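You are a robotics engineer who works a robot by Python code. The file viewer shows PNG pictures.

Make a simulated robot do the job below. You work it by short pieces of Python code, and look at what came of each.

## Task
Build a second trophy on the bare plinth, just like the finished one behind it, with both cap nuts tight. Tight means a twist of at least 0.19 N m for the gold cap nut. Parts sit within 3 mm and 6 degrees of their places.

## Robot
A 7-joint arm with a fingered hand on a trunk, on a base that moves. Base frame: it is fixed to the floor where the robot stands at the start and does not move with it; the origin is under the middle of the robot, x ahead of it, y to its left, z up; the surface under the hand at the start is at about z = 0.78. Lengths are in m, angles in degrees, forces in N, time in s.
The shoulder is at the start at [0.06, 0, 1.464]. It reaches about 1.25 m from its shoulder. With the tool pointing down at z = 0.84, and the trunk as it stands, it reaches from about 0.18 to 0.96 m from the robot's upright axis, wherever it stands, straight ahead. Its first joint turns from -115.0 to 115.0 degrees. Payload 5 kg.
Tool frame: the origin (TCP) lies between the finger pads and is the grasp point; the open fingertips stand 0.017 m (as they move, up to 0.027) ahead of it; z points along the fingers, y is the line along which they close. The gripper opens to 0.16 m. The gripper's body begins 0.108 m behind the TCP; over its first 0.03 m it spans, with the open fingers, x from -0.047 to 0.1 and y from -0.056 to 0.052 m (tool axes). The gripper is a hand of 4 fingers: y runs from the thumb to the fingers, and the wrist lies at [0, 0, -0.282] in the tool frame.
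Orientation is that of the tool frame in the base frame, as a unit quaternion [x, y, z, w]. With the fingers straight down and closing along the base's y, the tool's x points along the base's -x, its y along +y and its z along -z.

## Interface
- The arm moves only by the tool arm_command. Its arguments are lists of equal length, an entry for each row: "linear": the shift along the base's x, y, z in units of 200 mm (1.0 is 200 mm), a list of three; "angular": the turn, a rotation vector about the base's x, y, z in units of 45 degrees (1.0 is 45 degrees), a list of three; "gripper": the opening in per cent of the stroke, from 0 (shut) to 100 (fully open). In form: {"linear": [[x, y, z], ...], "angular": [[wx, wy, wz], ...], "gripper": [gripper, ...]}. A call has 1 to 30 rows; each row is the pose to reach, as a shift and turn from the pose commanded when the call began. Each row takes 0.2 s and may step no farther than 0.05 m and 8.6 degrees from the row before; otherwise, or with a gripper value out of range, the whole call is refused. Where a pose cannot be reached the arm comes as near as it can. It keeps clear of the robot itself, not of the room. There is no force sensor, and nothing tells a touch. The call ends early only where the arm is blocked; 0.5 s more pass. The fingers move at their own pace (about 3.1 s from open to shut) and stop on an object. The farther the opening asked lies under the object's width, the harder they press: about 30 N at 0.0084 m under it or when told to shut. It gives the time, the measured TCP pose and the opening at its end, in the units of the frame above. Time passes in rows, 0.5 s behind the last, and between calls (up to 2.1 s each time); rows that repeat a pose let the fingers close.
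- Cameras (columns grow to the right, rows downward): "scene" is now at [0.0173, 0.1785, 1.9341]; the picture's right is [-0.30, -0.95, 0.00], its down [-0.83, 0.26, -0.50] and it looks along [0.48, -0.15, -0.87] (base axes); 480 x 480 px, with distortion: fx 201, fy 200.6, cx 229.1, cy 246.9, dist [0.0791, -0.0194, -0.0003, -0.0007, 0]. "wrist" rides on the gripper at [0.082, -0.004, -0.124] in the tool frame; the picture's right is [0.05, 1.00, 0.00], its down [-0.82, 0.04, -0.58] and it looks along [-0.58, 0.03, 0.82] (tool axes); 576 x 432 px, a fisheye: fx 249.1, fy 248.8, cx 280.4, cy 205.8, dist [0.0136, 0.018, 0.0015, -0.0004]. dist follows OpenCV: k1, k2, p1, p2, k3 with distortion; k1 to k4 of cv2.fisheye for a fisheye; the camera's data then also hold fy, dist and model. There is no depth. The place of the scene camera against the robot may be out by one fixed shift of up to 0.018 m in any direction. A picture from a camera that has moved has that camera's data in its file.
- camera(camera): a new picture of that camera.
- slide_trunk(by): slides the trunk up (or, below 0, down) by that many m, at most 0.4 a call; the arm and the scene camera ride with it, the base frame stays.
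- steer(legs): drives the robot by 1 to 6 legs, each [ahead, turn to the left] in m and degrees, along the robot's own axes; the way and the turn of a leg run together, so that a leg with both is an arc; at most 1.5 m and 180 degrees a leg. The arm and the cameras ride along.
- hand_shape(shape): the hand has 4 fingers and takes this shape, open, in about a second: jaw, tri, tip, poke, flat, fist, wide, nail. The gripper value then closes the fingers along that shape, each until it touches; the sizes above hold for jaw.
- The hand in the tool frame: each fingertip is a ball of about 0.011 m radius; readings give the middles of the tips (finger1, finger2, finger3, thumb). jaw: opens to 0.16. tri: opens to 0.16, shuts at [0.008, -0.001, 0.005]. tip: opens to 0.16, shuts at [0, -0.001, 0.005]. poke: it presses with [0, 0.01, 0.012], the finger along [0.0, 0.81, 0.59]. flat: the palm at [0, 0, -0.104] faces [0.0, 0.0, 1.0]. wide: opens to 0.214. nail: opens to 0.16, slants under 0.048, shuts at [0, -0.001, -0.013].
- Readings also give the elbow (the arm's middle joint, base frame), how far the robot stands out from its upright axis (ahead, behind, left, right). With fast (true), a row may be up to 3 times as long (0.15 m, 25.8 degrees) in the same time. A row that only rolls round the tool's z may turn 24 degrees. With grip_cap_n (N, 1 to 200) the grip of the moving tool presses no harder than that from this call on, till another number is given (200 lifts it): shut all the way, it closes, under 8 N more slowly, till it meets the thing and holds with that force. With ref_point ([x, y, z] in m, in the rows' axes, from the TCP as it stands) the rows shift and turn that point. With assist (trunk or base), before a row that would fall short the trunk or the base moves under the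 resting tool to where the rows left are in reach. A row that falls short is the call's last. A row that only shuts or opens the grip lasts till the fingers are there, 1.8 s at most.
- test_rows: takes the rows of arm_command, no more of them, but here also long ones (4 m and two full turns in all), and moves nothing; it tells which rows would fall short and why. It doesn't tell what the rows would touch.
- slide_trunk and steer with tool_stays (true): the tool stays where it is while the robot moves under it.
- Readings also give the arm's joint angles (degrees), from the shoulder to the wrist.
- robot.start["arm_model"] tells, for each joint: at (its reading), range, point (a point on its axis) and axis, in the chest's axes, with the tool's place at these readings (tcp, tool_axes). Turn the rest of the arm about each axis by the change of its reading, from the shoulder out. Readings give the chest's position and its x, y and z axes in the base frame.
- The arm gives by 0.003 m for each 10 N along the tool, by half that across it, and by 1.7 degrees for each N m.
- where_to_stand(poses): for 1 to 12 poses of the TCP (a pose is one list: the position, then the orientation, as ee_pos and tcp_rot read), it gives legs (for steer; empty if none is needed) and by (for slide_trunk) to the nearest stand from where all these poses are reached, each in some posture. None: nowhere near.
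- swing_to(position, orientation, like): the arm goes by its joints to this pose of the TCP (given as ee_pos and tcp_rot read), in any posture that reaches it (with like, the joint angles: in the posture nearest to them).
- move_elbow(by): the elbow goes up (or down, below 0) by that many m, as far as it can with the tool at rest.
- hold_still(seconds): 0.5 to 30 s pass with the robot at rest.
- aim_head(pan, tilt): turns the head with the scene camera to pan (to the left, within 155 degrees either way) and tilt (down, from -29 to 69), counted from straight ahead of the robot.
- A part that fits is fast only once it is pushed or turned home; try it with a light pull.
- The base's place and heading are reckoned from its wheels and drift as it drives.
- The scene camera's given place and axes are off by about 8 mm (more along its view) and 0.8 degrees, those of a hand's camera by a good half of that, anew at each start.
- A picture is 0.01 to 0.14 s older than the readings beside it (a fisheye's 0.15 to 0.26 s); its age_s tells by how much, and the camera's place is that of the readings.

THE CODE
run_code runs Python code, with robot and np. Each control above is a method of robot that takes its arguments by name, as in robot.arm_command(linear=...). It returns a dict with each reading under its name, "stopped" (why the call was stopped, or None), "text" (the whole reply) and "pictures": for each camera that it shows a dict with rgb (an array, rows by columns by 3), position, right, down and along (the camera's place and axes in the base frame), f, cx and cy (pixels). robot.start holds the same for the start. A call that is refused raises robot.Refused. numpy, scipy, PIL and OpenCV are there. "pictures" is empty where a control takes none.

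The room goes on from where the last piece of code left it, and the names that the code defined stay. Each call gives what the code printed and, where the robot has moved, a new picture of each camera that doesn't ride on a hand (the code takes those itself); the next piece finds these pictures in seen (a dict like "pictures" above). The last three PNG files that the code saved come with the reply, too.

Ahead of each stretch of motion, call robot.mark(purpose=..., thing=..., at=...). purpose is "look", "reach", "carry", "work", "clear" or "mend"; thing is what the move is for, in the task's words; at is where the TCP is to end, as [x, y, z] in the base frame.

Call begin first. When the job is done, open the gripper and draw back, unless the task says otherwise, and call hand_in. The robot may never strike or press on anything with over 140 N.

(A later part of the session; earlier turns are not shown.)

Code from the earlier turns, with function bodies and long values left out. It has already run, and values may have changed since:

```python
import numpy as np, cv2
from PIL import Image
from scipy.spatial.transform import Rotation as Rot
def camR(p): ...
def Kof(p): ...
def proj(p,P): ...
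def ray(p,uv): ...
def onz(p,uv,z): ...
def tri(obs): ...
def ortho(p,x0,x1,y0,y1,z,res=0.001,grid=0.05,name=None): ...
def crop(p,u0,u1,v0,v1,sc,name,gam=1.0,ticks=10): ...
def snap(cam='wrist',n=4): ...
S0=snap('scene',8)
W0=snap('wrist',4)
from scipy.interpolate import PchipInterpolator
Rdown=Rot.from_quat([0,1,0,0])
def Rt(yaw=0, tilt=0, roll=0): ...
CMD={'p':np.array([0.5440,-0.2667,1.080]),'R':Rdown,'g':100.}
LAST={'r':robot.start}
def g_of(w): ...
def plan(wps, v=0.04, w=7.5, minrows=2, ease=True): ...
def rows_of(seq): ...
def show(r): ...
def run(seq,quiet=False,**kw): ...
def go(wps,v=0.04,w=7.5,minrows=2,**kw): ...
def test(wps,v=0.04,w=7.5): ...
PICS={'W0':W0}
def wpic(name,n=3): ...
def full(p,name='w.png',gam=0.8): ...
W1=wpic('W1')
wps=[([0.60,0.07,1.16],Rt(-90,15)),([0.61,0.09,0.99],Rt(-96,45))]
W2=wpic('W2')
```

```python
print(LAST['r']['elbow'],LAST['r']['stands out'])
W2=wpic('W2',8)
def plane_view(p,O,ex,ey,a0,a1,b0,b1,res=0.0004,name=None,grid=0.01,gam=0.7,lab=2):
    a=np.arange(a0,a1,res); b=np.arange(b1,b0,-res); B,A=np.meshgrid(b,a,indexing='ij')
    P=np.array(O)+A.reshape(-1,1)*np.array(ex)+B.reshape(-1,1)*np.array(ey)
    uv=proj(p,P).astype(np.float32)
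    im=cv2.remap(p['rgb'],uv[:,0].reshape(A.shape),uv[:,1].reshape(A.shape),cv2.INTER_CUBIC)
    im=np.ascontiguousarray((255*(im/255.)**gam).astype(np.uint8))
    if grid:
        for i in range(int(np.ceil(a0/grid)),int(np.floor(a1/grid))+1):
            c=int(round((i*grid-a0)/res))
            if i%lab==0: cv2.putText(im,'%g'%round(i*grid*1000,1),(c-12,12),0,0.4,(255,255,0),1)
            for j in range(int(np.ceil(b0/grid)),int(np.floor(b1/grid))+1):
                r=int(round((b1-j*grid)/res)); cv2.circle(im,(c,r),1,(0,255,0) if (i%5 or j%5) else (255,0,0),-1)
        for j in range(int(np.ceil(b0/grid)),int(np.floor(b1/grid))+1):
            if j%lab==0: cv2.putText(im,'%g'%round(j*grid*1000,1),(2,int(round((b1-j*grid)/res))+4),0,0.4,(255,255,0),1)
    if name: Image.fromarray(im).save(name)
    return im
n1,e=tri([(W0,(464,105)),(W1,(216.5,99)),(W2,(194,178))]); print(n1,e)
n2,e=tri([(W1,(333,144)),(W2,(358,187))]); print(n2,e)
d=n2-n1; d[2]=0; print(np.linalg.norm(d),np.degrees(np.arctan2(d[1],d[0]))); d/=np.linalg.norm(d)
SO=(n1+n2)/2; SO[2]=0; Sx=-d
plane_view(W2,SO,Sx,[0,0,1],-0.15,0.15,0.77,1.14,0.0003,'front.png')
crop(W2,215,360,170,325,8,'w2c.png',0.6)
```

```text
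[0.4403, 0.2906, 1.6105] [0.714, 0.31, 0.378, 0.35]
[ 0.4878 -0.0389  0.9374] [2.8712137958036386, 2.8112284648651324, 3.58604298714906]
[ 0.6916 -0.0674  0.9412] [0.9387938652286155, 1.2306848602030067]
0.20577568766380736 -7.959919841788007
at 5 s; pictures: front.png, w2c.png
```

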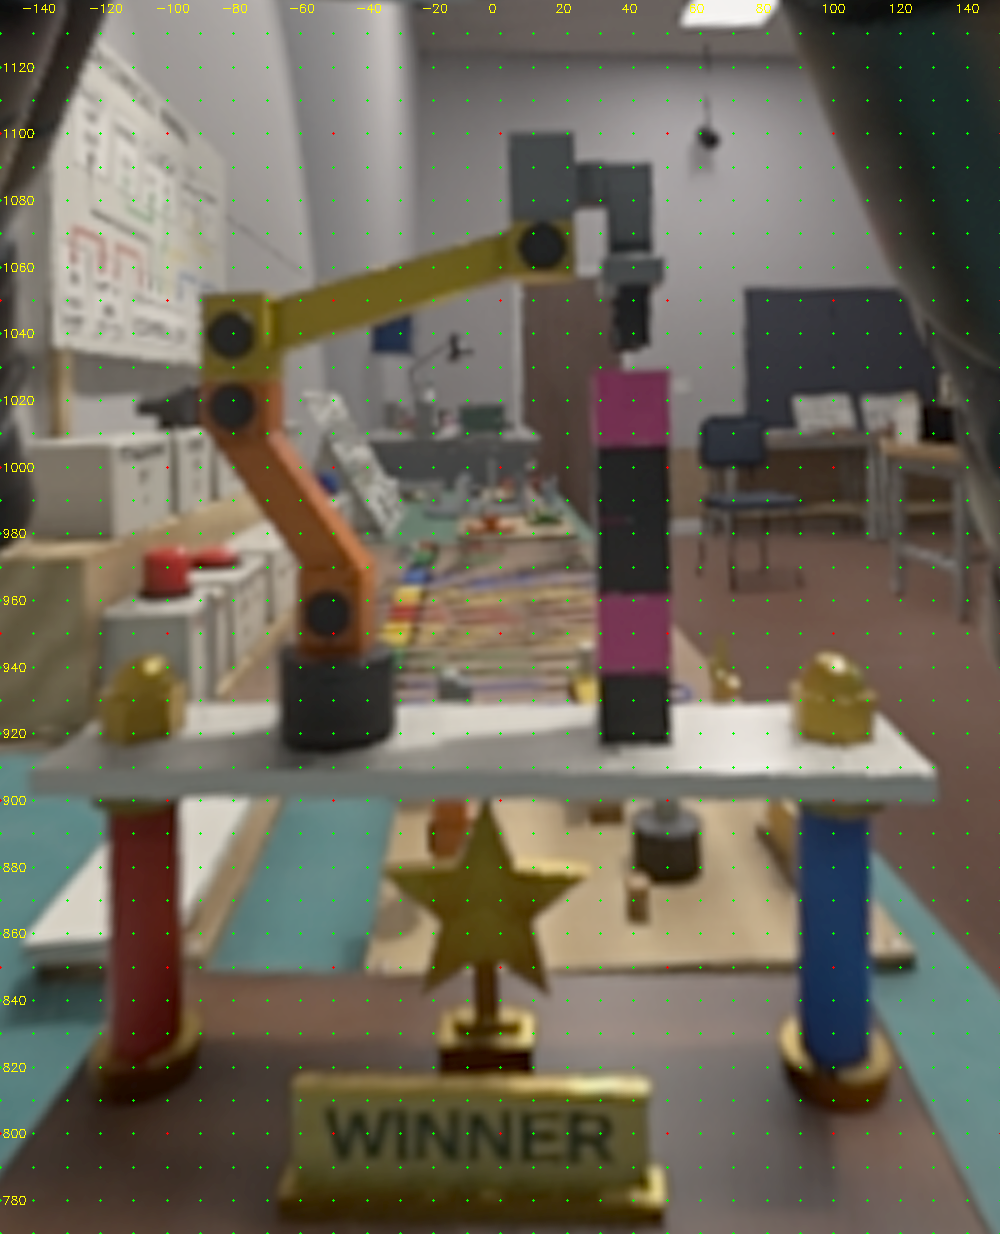

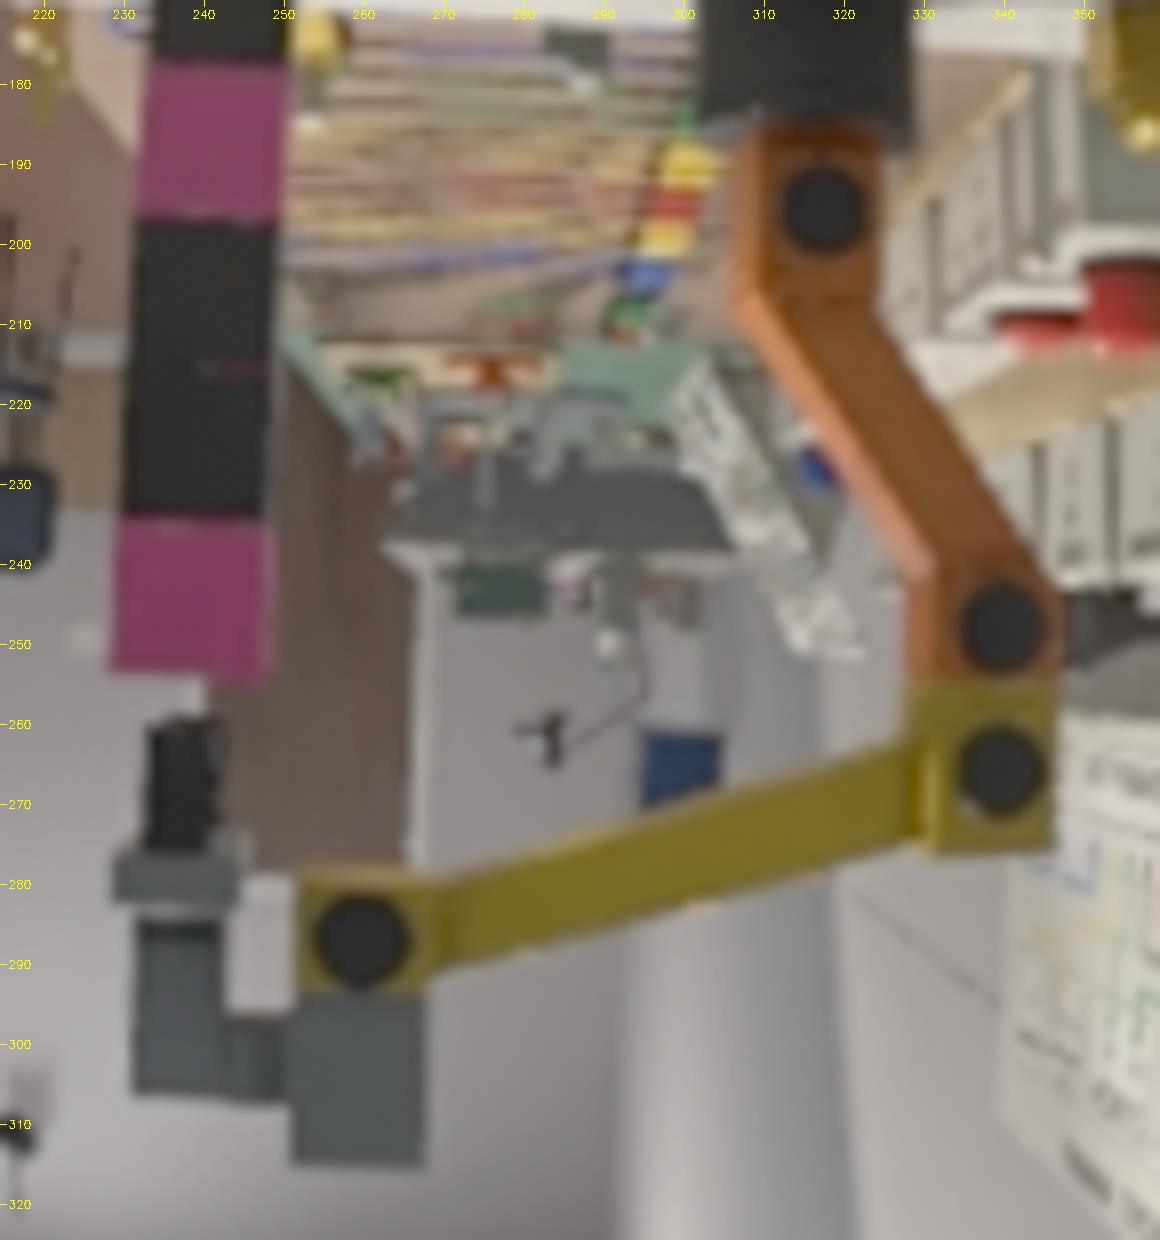

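```python
print('left wall floor',onz(S0,[(182,325),(186,400),(191,470)],0.0))
print('table left edge',onz(S0,[(149,222),(151,260),(153,305)],0.78))
print('table back edge',onz(S0,[(149,222),(186,214),(230,207),(278,198)],0.78), onz(W0,[(186,262),(260,271),(355,275)],0.78), onz(W1,[(354,258),(400,180),(440,120),(490,15)],0.78))
crop(S0,60,260,100,480,3,'a.png',0.6,20)
crop(W1,370,500,10,150,8,'b.png',0.6,10)
ortho(W1,0.78,1.02,-0.12,0.25,0.815,0.0004,0.02,'c.png')
```

```text
left wall floor [[ 0.4382  0.4872  0.    ]
 [-0.0876  0.5508  0.    ]
 [-0.4453  0.585   0.    ]]
table left edge [[1.0169 0.4521 0.78  ]
 [0.7109 0.4753 0.78  ]
 [0.423  0.4964 0.78  ]]
table back edge [[ 1.0169  0.4521  0.78  ]
 [ 1.0117  0.1911  0.78  ]
 [ 0.979  -0.1346  0.78  ]
 [ 0.9512 -0.5109  0.78  ]] [[ 0.9587 -0.4983  0.78  ]
 [ 0.9745 -0.2982  0.78  ]
 [ 0.986  -0.0362  0.78  ]] [[ 0.9468 -0.4794  0.78  ]
 [ 0.9562 -0.1668  0.78  ]
 [ 0.9908  0.0257  0.78  ]
 [ 1.0204  0.334   0.78  ]]
at 5 s; pictures: a.png, b.png, c.png
```

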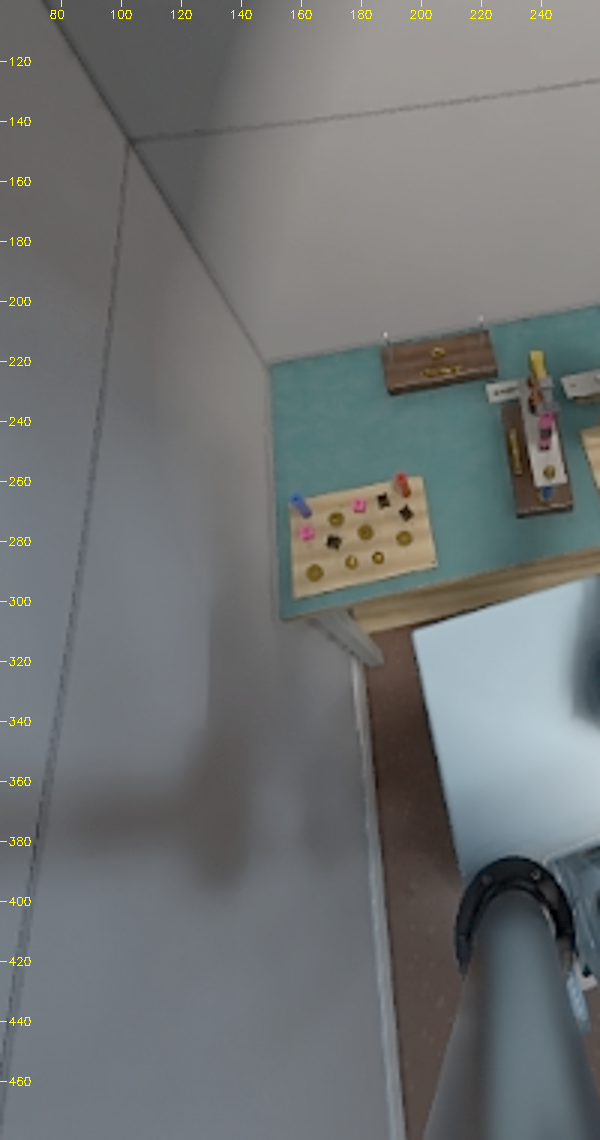

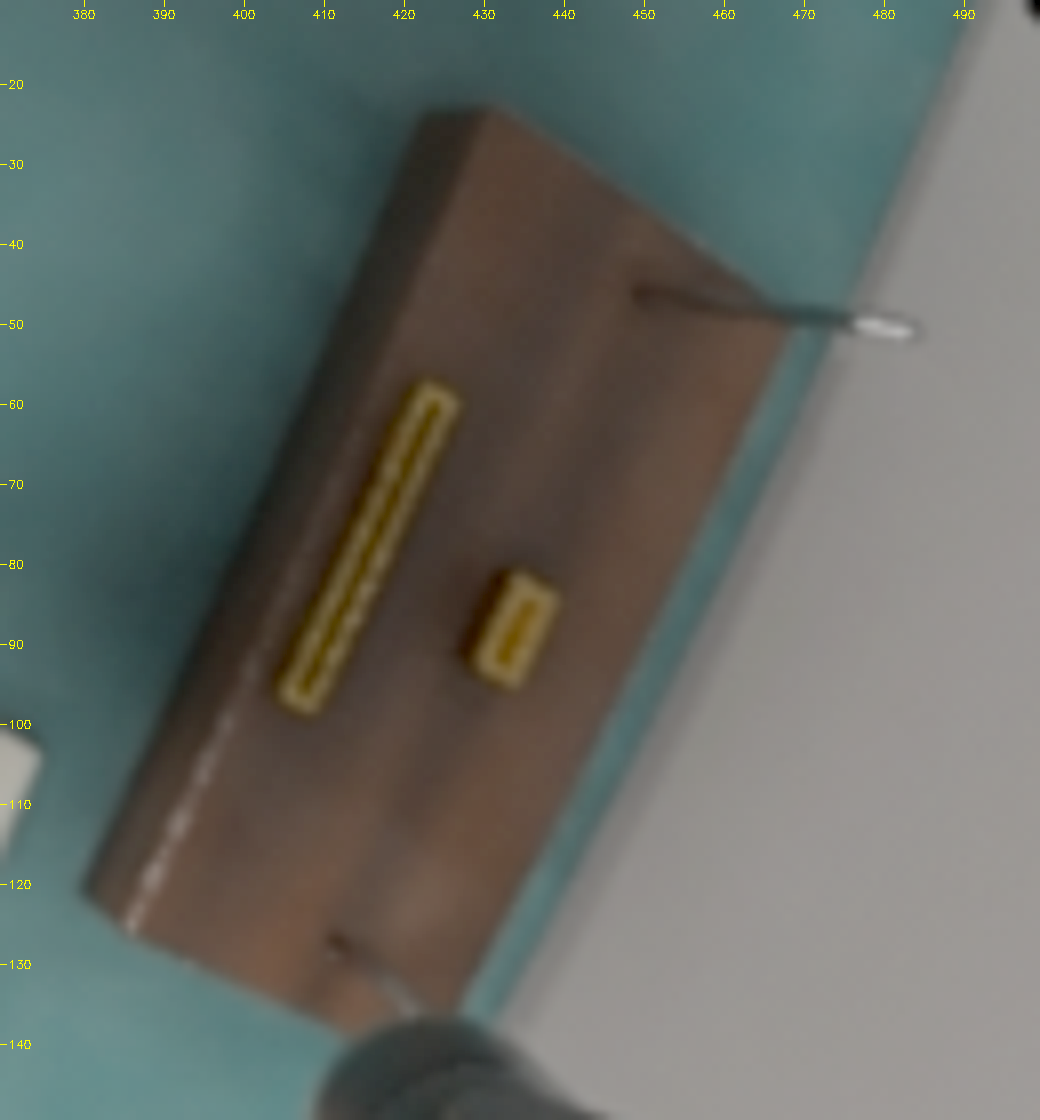

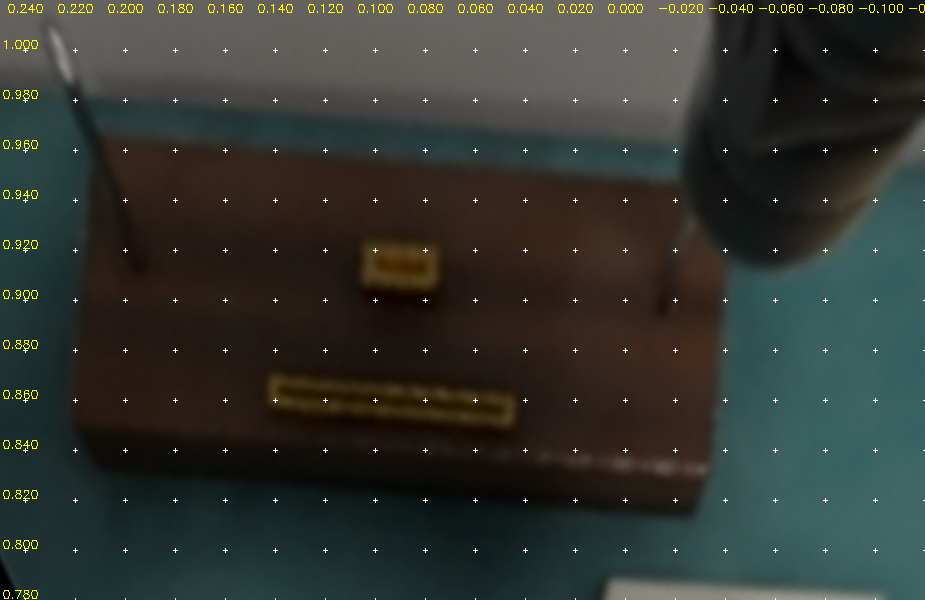

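```python
robot.mark(purpose='reach',thing='gold washer',at=[0.51,0.26,0.93])
r=robot.hand_shape(shape='nail'); print(r['text']); LAST['r']=r; CMD['g']=100.
wps=[([0.56,0.18,1.0],Rt(-55,15),90),([0.51,0.26,0.93],Rt(0,0),70)]
test(wps)
r=go(wps); print(r['text'])
W3=wpic('W3',4); full(W3)
```

```text
time: 6.2
ee_pos: [0.6089, 0.0903, 0.9889]
tcp_rot: [0.685, 0.62, -0.285, 0.256]
opening: 0.1598
shape: nail
fingertips: [[0.0299, 0.123, -0.014], [0.0, 0.0898, 0.0054], [-0.0291, 0.1227, -0.0144], [-0.0001, -0.0928, 0.0041]]
joint angles: [-38.9, 68.3, -15.3, 98.1, -29.5, 46.8, 61.9]
elbow: [0.442, 0.2911, 1.6147]
trunk travel left (down, up): [-0.819, 0.171]
robot x, y, heading: [-0.0012, -0.0003, -0.1]
stands out: [0.75, 0.31, 0.379, 0.35]
chest position: [-0.0012, -0.0003, 1.4657]
chest axes: [[1.0, 0.0, -0.0001], [0.0, 1.0, -0.0002], [0.0001, 0.0002, 1.0]]
head pan, tilt: [-17.7, 60.0]
16 every row is in reach
fingertips at the last pose, as now bent (base frame): [[0.48, 0.383, 0.944], [0.51, 0.35, 0.924], [0.54, 0.383, 0.944], [0.51, 0.167, 0.926]]
t 9.9 pos [0.51, 0.261, 0.9312] err mm [0.  1.  1.2] rot err [-0.23 -0.   -0.23] open 0.1107 stopped None q [-22.1, 61.2, 8.8, 116.8, -72.9, 8.1, 9.3]
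time: 9.9
ee_pos: [0.51, 0.261, 0.9312]
tcp_rot: [0.002, 1.0, -0.002, 0.0]
opening: 0.1107
shape: nail
fingertips: [[0.0295, 0.1194, -0.0099], [-0.0003, 0.0659, 0.0063], [-0.0303, 0.1189, -0.0093], [-0.0005, -0.0682, 0.0043]]
joint angles: [-22.1, 61.2, 8.8, 116.8, -72.9, 8.1, 9.3]
elbow: [0.4802, 0.1779, 1.6656]
joints allow a turn about the tool's z of: [310.0, -190.0]
trunk travel left (down, up): [-0.819, 0.171]
robot x, y, heading: [-0.0012, -0.0003, -0.1]
stands out: [0.591, 0.31, 0.394, 0.35]
chest position: [-0.0006, 0.0008, 1.463]
chest axes: [[1.0, 0.0001, 0.0], [-0.0001, 1.0, -0.0003], [0.0, 0.0003, 1.0]]
head pan, tilt: [-17.7, 60.0]
at 10 s; pictures: scene, w.png
```

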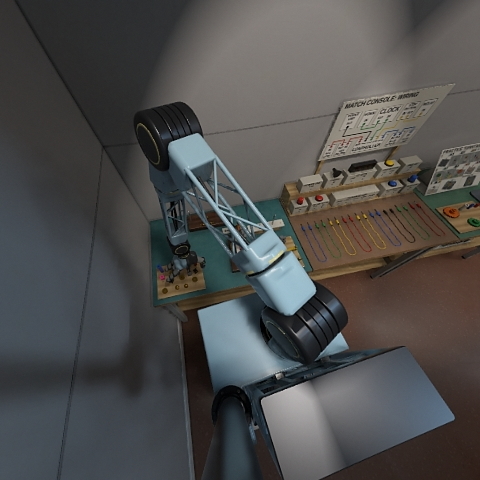

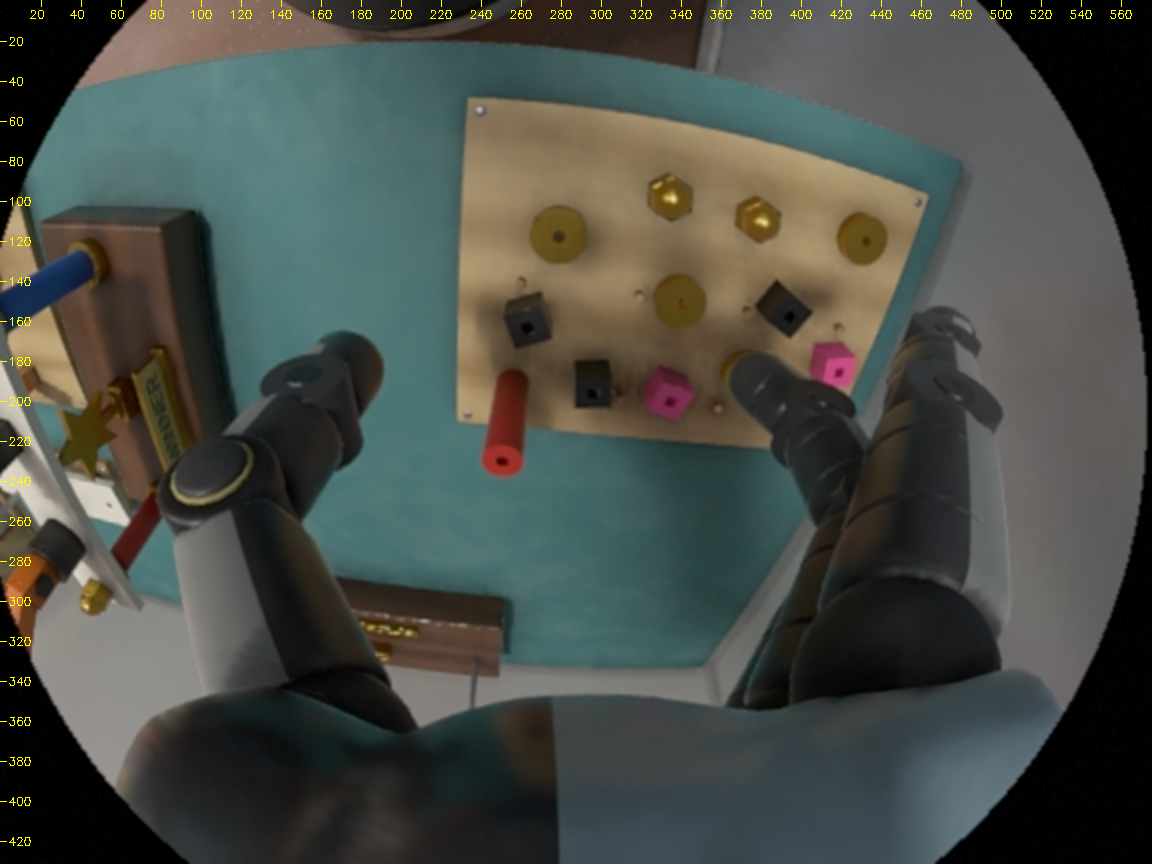

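```python
W3=wpic('W3',8)
crop(W3,225,345,40,245,6,'a.png',0.8,10)
crop(W3,320,470,70,230,7,'b.png',0.8,10)
crop(W0,480,576,70,200,9,'c.png',0.8,10)
```

```text
at 10 s; pictures: a.png, b.png, c.png
```

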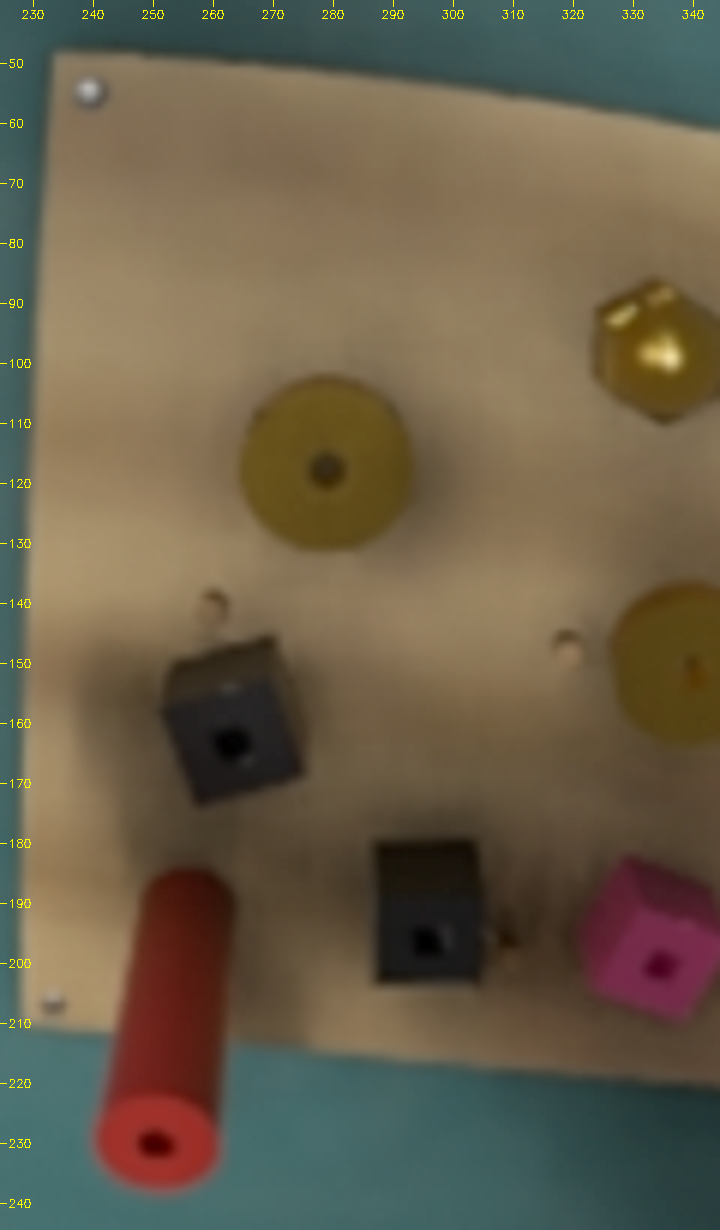

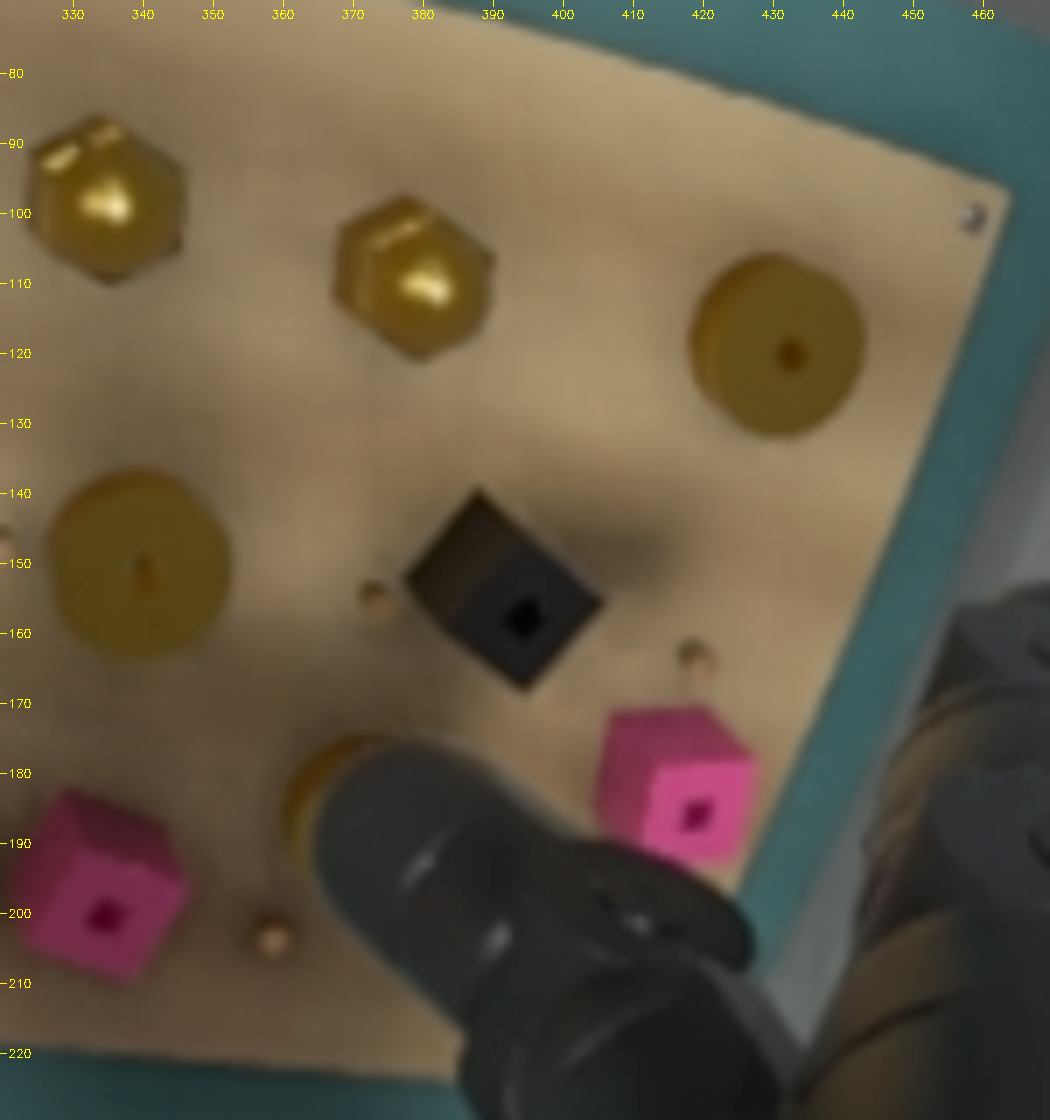

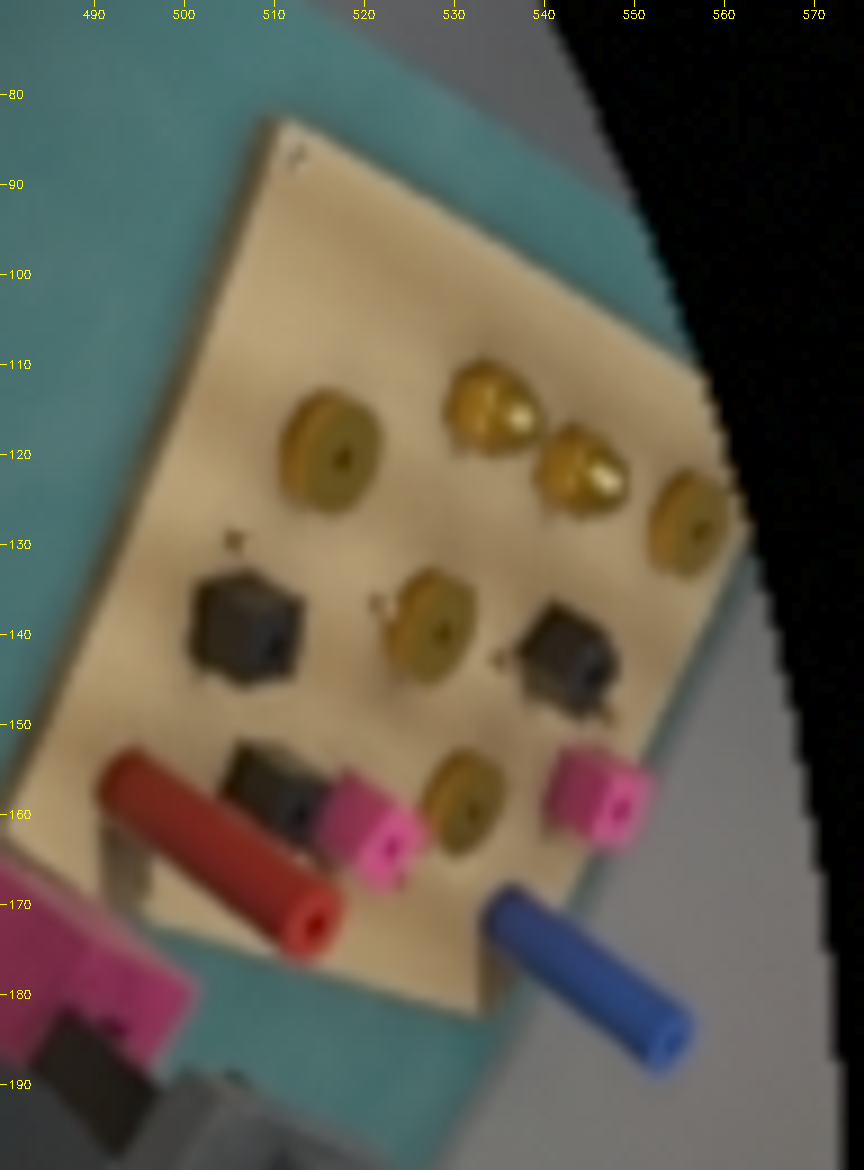

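```python
for k,p in PICS.items():
    R=Rot.from_quat(p['r']['tcp_rot']); t=np.array(p['r']['ee_pos'])
    Rc=p['cmd']['R']; tc=p['cmd']['p']
    print(k,'read',R.inv().apply(p['position']-t),np.degrees((R.inv()*Rot.from_matrix(camR(p).T)).as_rotvec()),'cmd',Rc.inv().apply(p['position']-tc),np.degrees((Rc.inv()*Rot.from_matrix(camR(p).T)).as_rotvec()))
crop(W3,0,130,90,320,5,'a.png',0.6,10)
crop(W2,165,400,25,200,5,'b.png',0.6,10)
crop(W1,170,340,115,255,7,'c.png',0.8,10)
```

```text
W0 read [ 0.083  -0.0042 -0.123 ] [-28.2467 -26.8343  84.017 ] cmd [ 0.0823 -0.0042 -0.1235] [-28.1604 -26.7436  84.0384]
W1 read [ 0.0817 -0.0054 -0.1239] [-28.2117 -26.7201  84.1217] cmd [ 0.0818 -0.0053 -0.1228] [-28.1798 -26.9687  84.0631]
W2 read [ 0.0808 -0.0046 -0.1244] [-28.1605 -26.8778  83.9745] cmd [ 0.0807 -0.0051 -0.1229] [-27.9338 -26.9349  84.1202]
W3 read [ 0.0819 -0.004  -0.1245] [-28.1235 -26.6186  84.1248] cmd [ 0.0819 -0.0022 -0.1257] [-27.9027 -26.8521  84.277 ]
at 10 s; pictures: a.png, b.png, c.png
```

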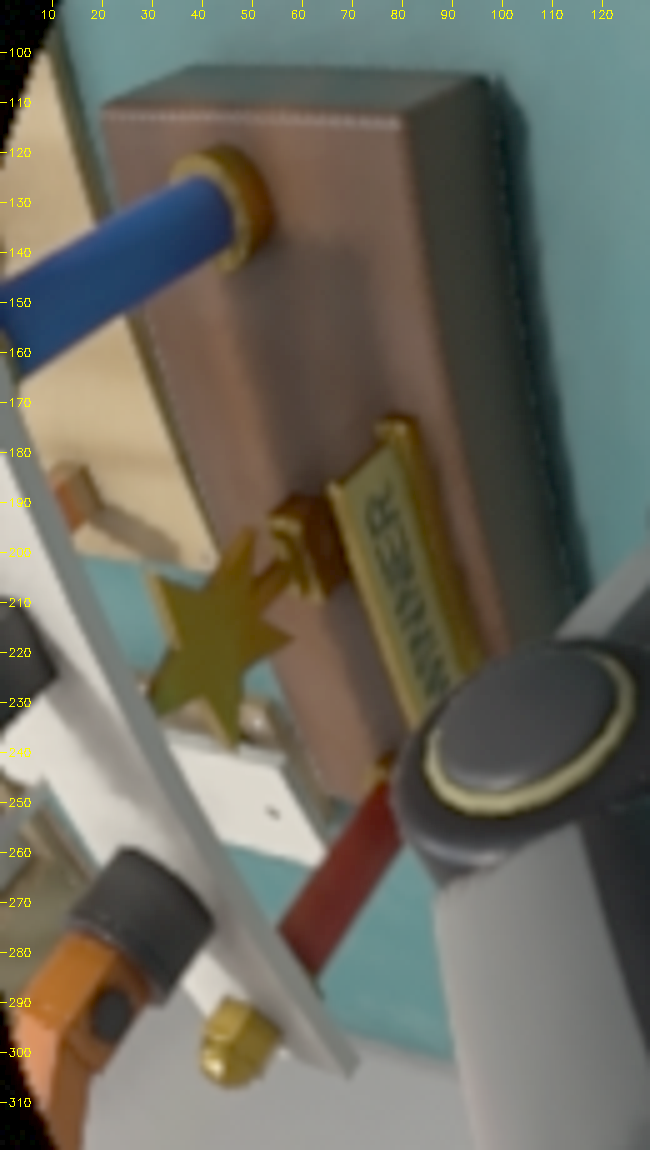

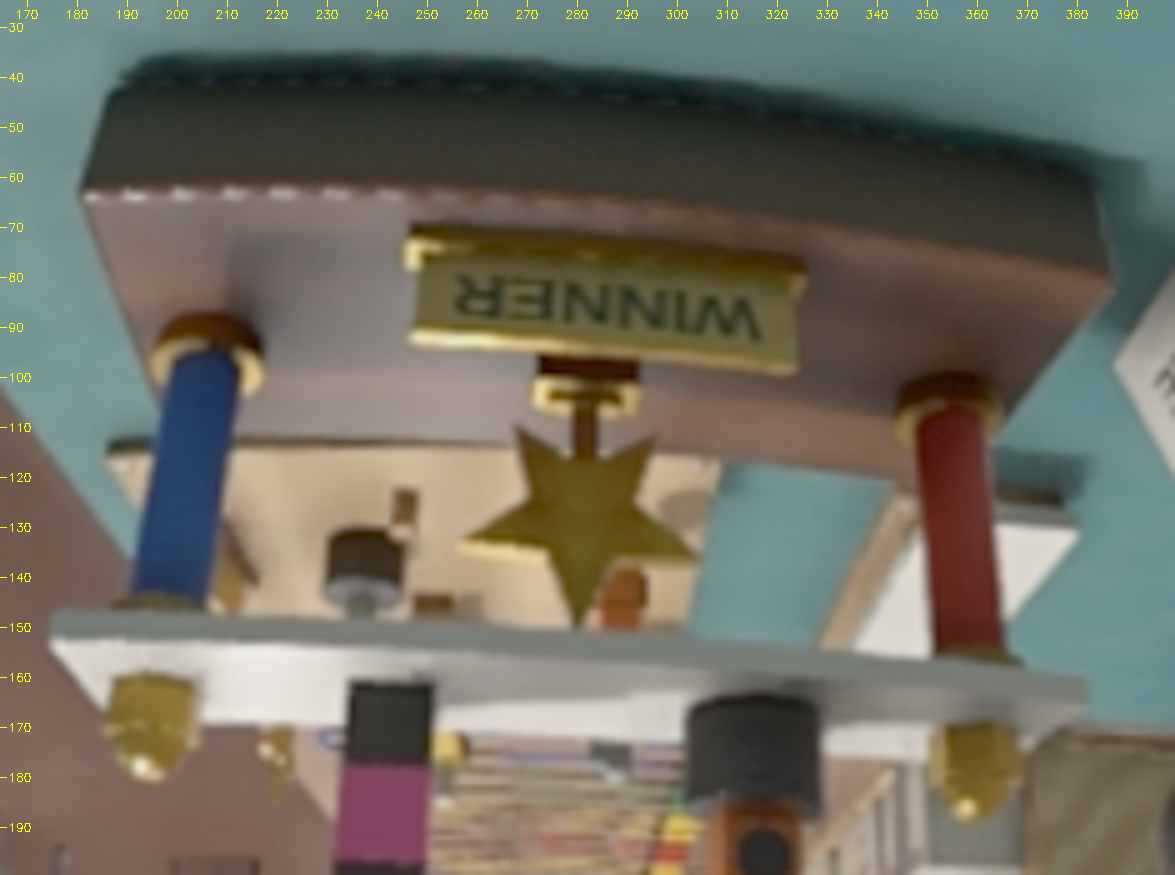

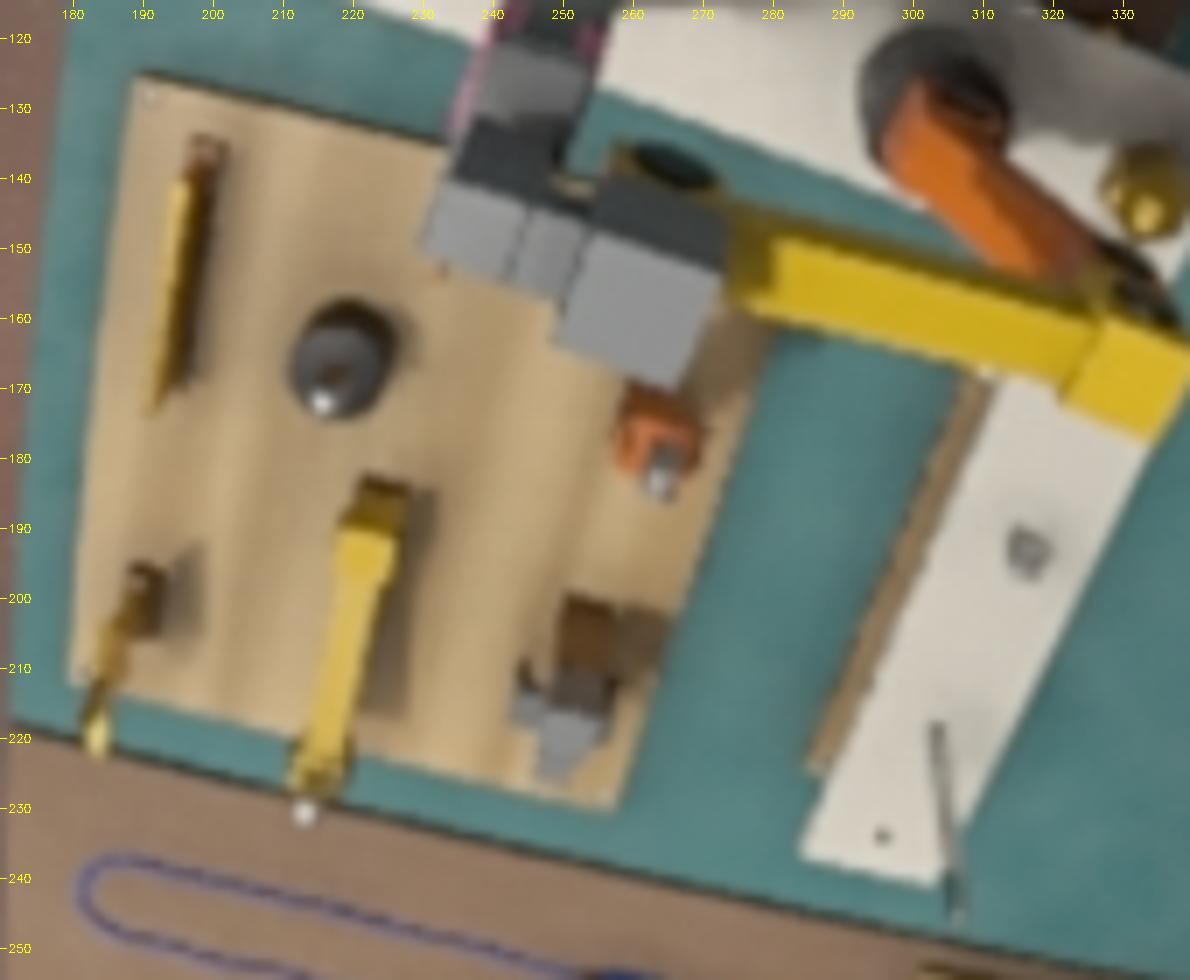

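```python
from scipy.optimize import least_squares
OBS={}
def add(view,u0,v0,sc,**kw):
    for k,(x,y) in kw.items(): OBS.setdefault(k,{})[view]=(u0+x/sc-.5,v0+y/sc-.5)
add('W3',225,40,6,lt_fr=(53,51),lt_sfr=(90,91),lt_sbr=(53,1003),wa1=(326,470),bk1=(233,744),bk2=(430,941),pk1=(661,966),red=(157,1143))
add('W3',320,70,7,lt_fl=(1012,190),lt_sfl=(972,218),wa4=(792,355),bk3=(524,619),pk2=(697,815),wa2=(146,575))
add('W0',480,70,9,lt_fr=(281,117),lt_sfr=(297,157),wa1=(344,458),wa2=(441,634),wa3=(474,809),wa4=(701,531),bk1=(277,642),bk3=(595,670),bk2=(303,814),pk1=(393,848),pk2=(621,808),red=(314,922),blue=(671,1042))
add('W3',0,90,5,sp_bf=(404,122),sp_bb=(103,108),st_t=(150,713),st_r=(155,572),st_l=(240,745),st_lr=(252,527),st_ll=(292,635),dk_hl=(272,812))
add('W2',165,25,5,sp_bf=(80,197),sp_rf=(1114,285),sd_bf=(48,645),sd_rf=(1089,705),st_t=(578,635),st_r=(456,540),st_l=(699,555),st_lr=(515,425),st_ll=(657,435),dk_bl=(1080,531),rt_fl=(107,455))
add('W1',190,40,6,sp_bf=(240,90),sp_rf=(938,373),sd_bf=(137,222),sd_bb=(78,411),sd_rf=(958,540))
add('W1',170,115,7,rt_fl=(134,76),rt_fr=(68,681),rt_br=(614,811),dk_fr=(799,855),dk_hr=(882,836),dk_rod0=(937,724),dk_rod1=(957,915),base_peg=(322,403),or_peg=(659,482),ye_peg=(304,812),rt_sfl=(151,97))
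add('W0',170,0,5,rt_fr=(91,24),rt_br=(86,696),dk_fr=(128,908),dk_br=(139,1033),dk_fl=(787,966),dk_bl=(755,1091),dk_hr=(183,976),dk_hl=(718,1027),dk_rod0=(334,990),dk_rod1=(293,1171),base_peg=(663,348),or_peg=(770,793),ye_peg=(93,395))
add('W0',340,50,5,sp_bb=(288,68),sd_bb=(524,150),sd_bf=(687,238),rodR0=(167,1068),rodR1=(221,1228))
add('W0',0,0,2,rt_fl=(716,43),rt_sfl=(707,48))
add('W1',370,10,8,pl_fl=(492,103),pl_bl=(793,322),pl_fr=(130,932),rodL0=(642,294),rodL1=(912,331),rodR0=(337,943))
crop(W3,160,265,280,360,10,'a.png',0.7,10)
crop(W2,430,560,10,190,7,'b.png',0.7,10)
crop(W0,345,400,225,305,12,'c.png',0.7,10)
print([robot.camera(camera='wrist')['pictures']['wrist']['position'] for i in range(3)],W3['position'])
```

```text
[array([0.4281, 0.2578, 1.0557]), array([0.4281, 0.2578, 1.0557]), array([0.4281, 0.2578, 1.0557])] [0.4281 0.2578 1.0557]
at 10 s; pictures: a.png, b.png, c.png
```

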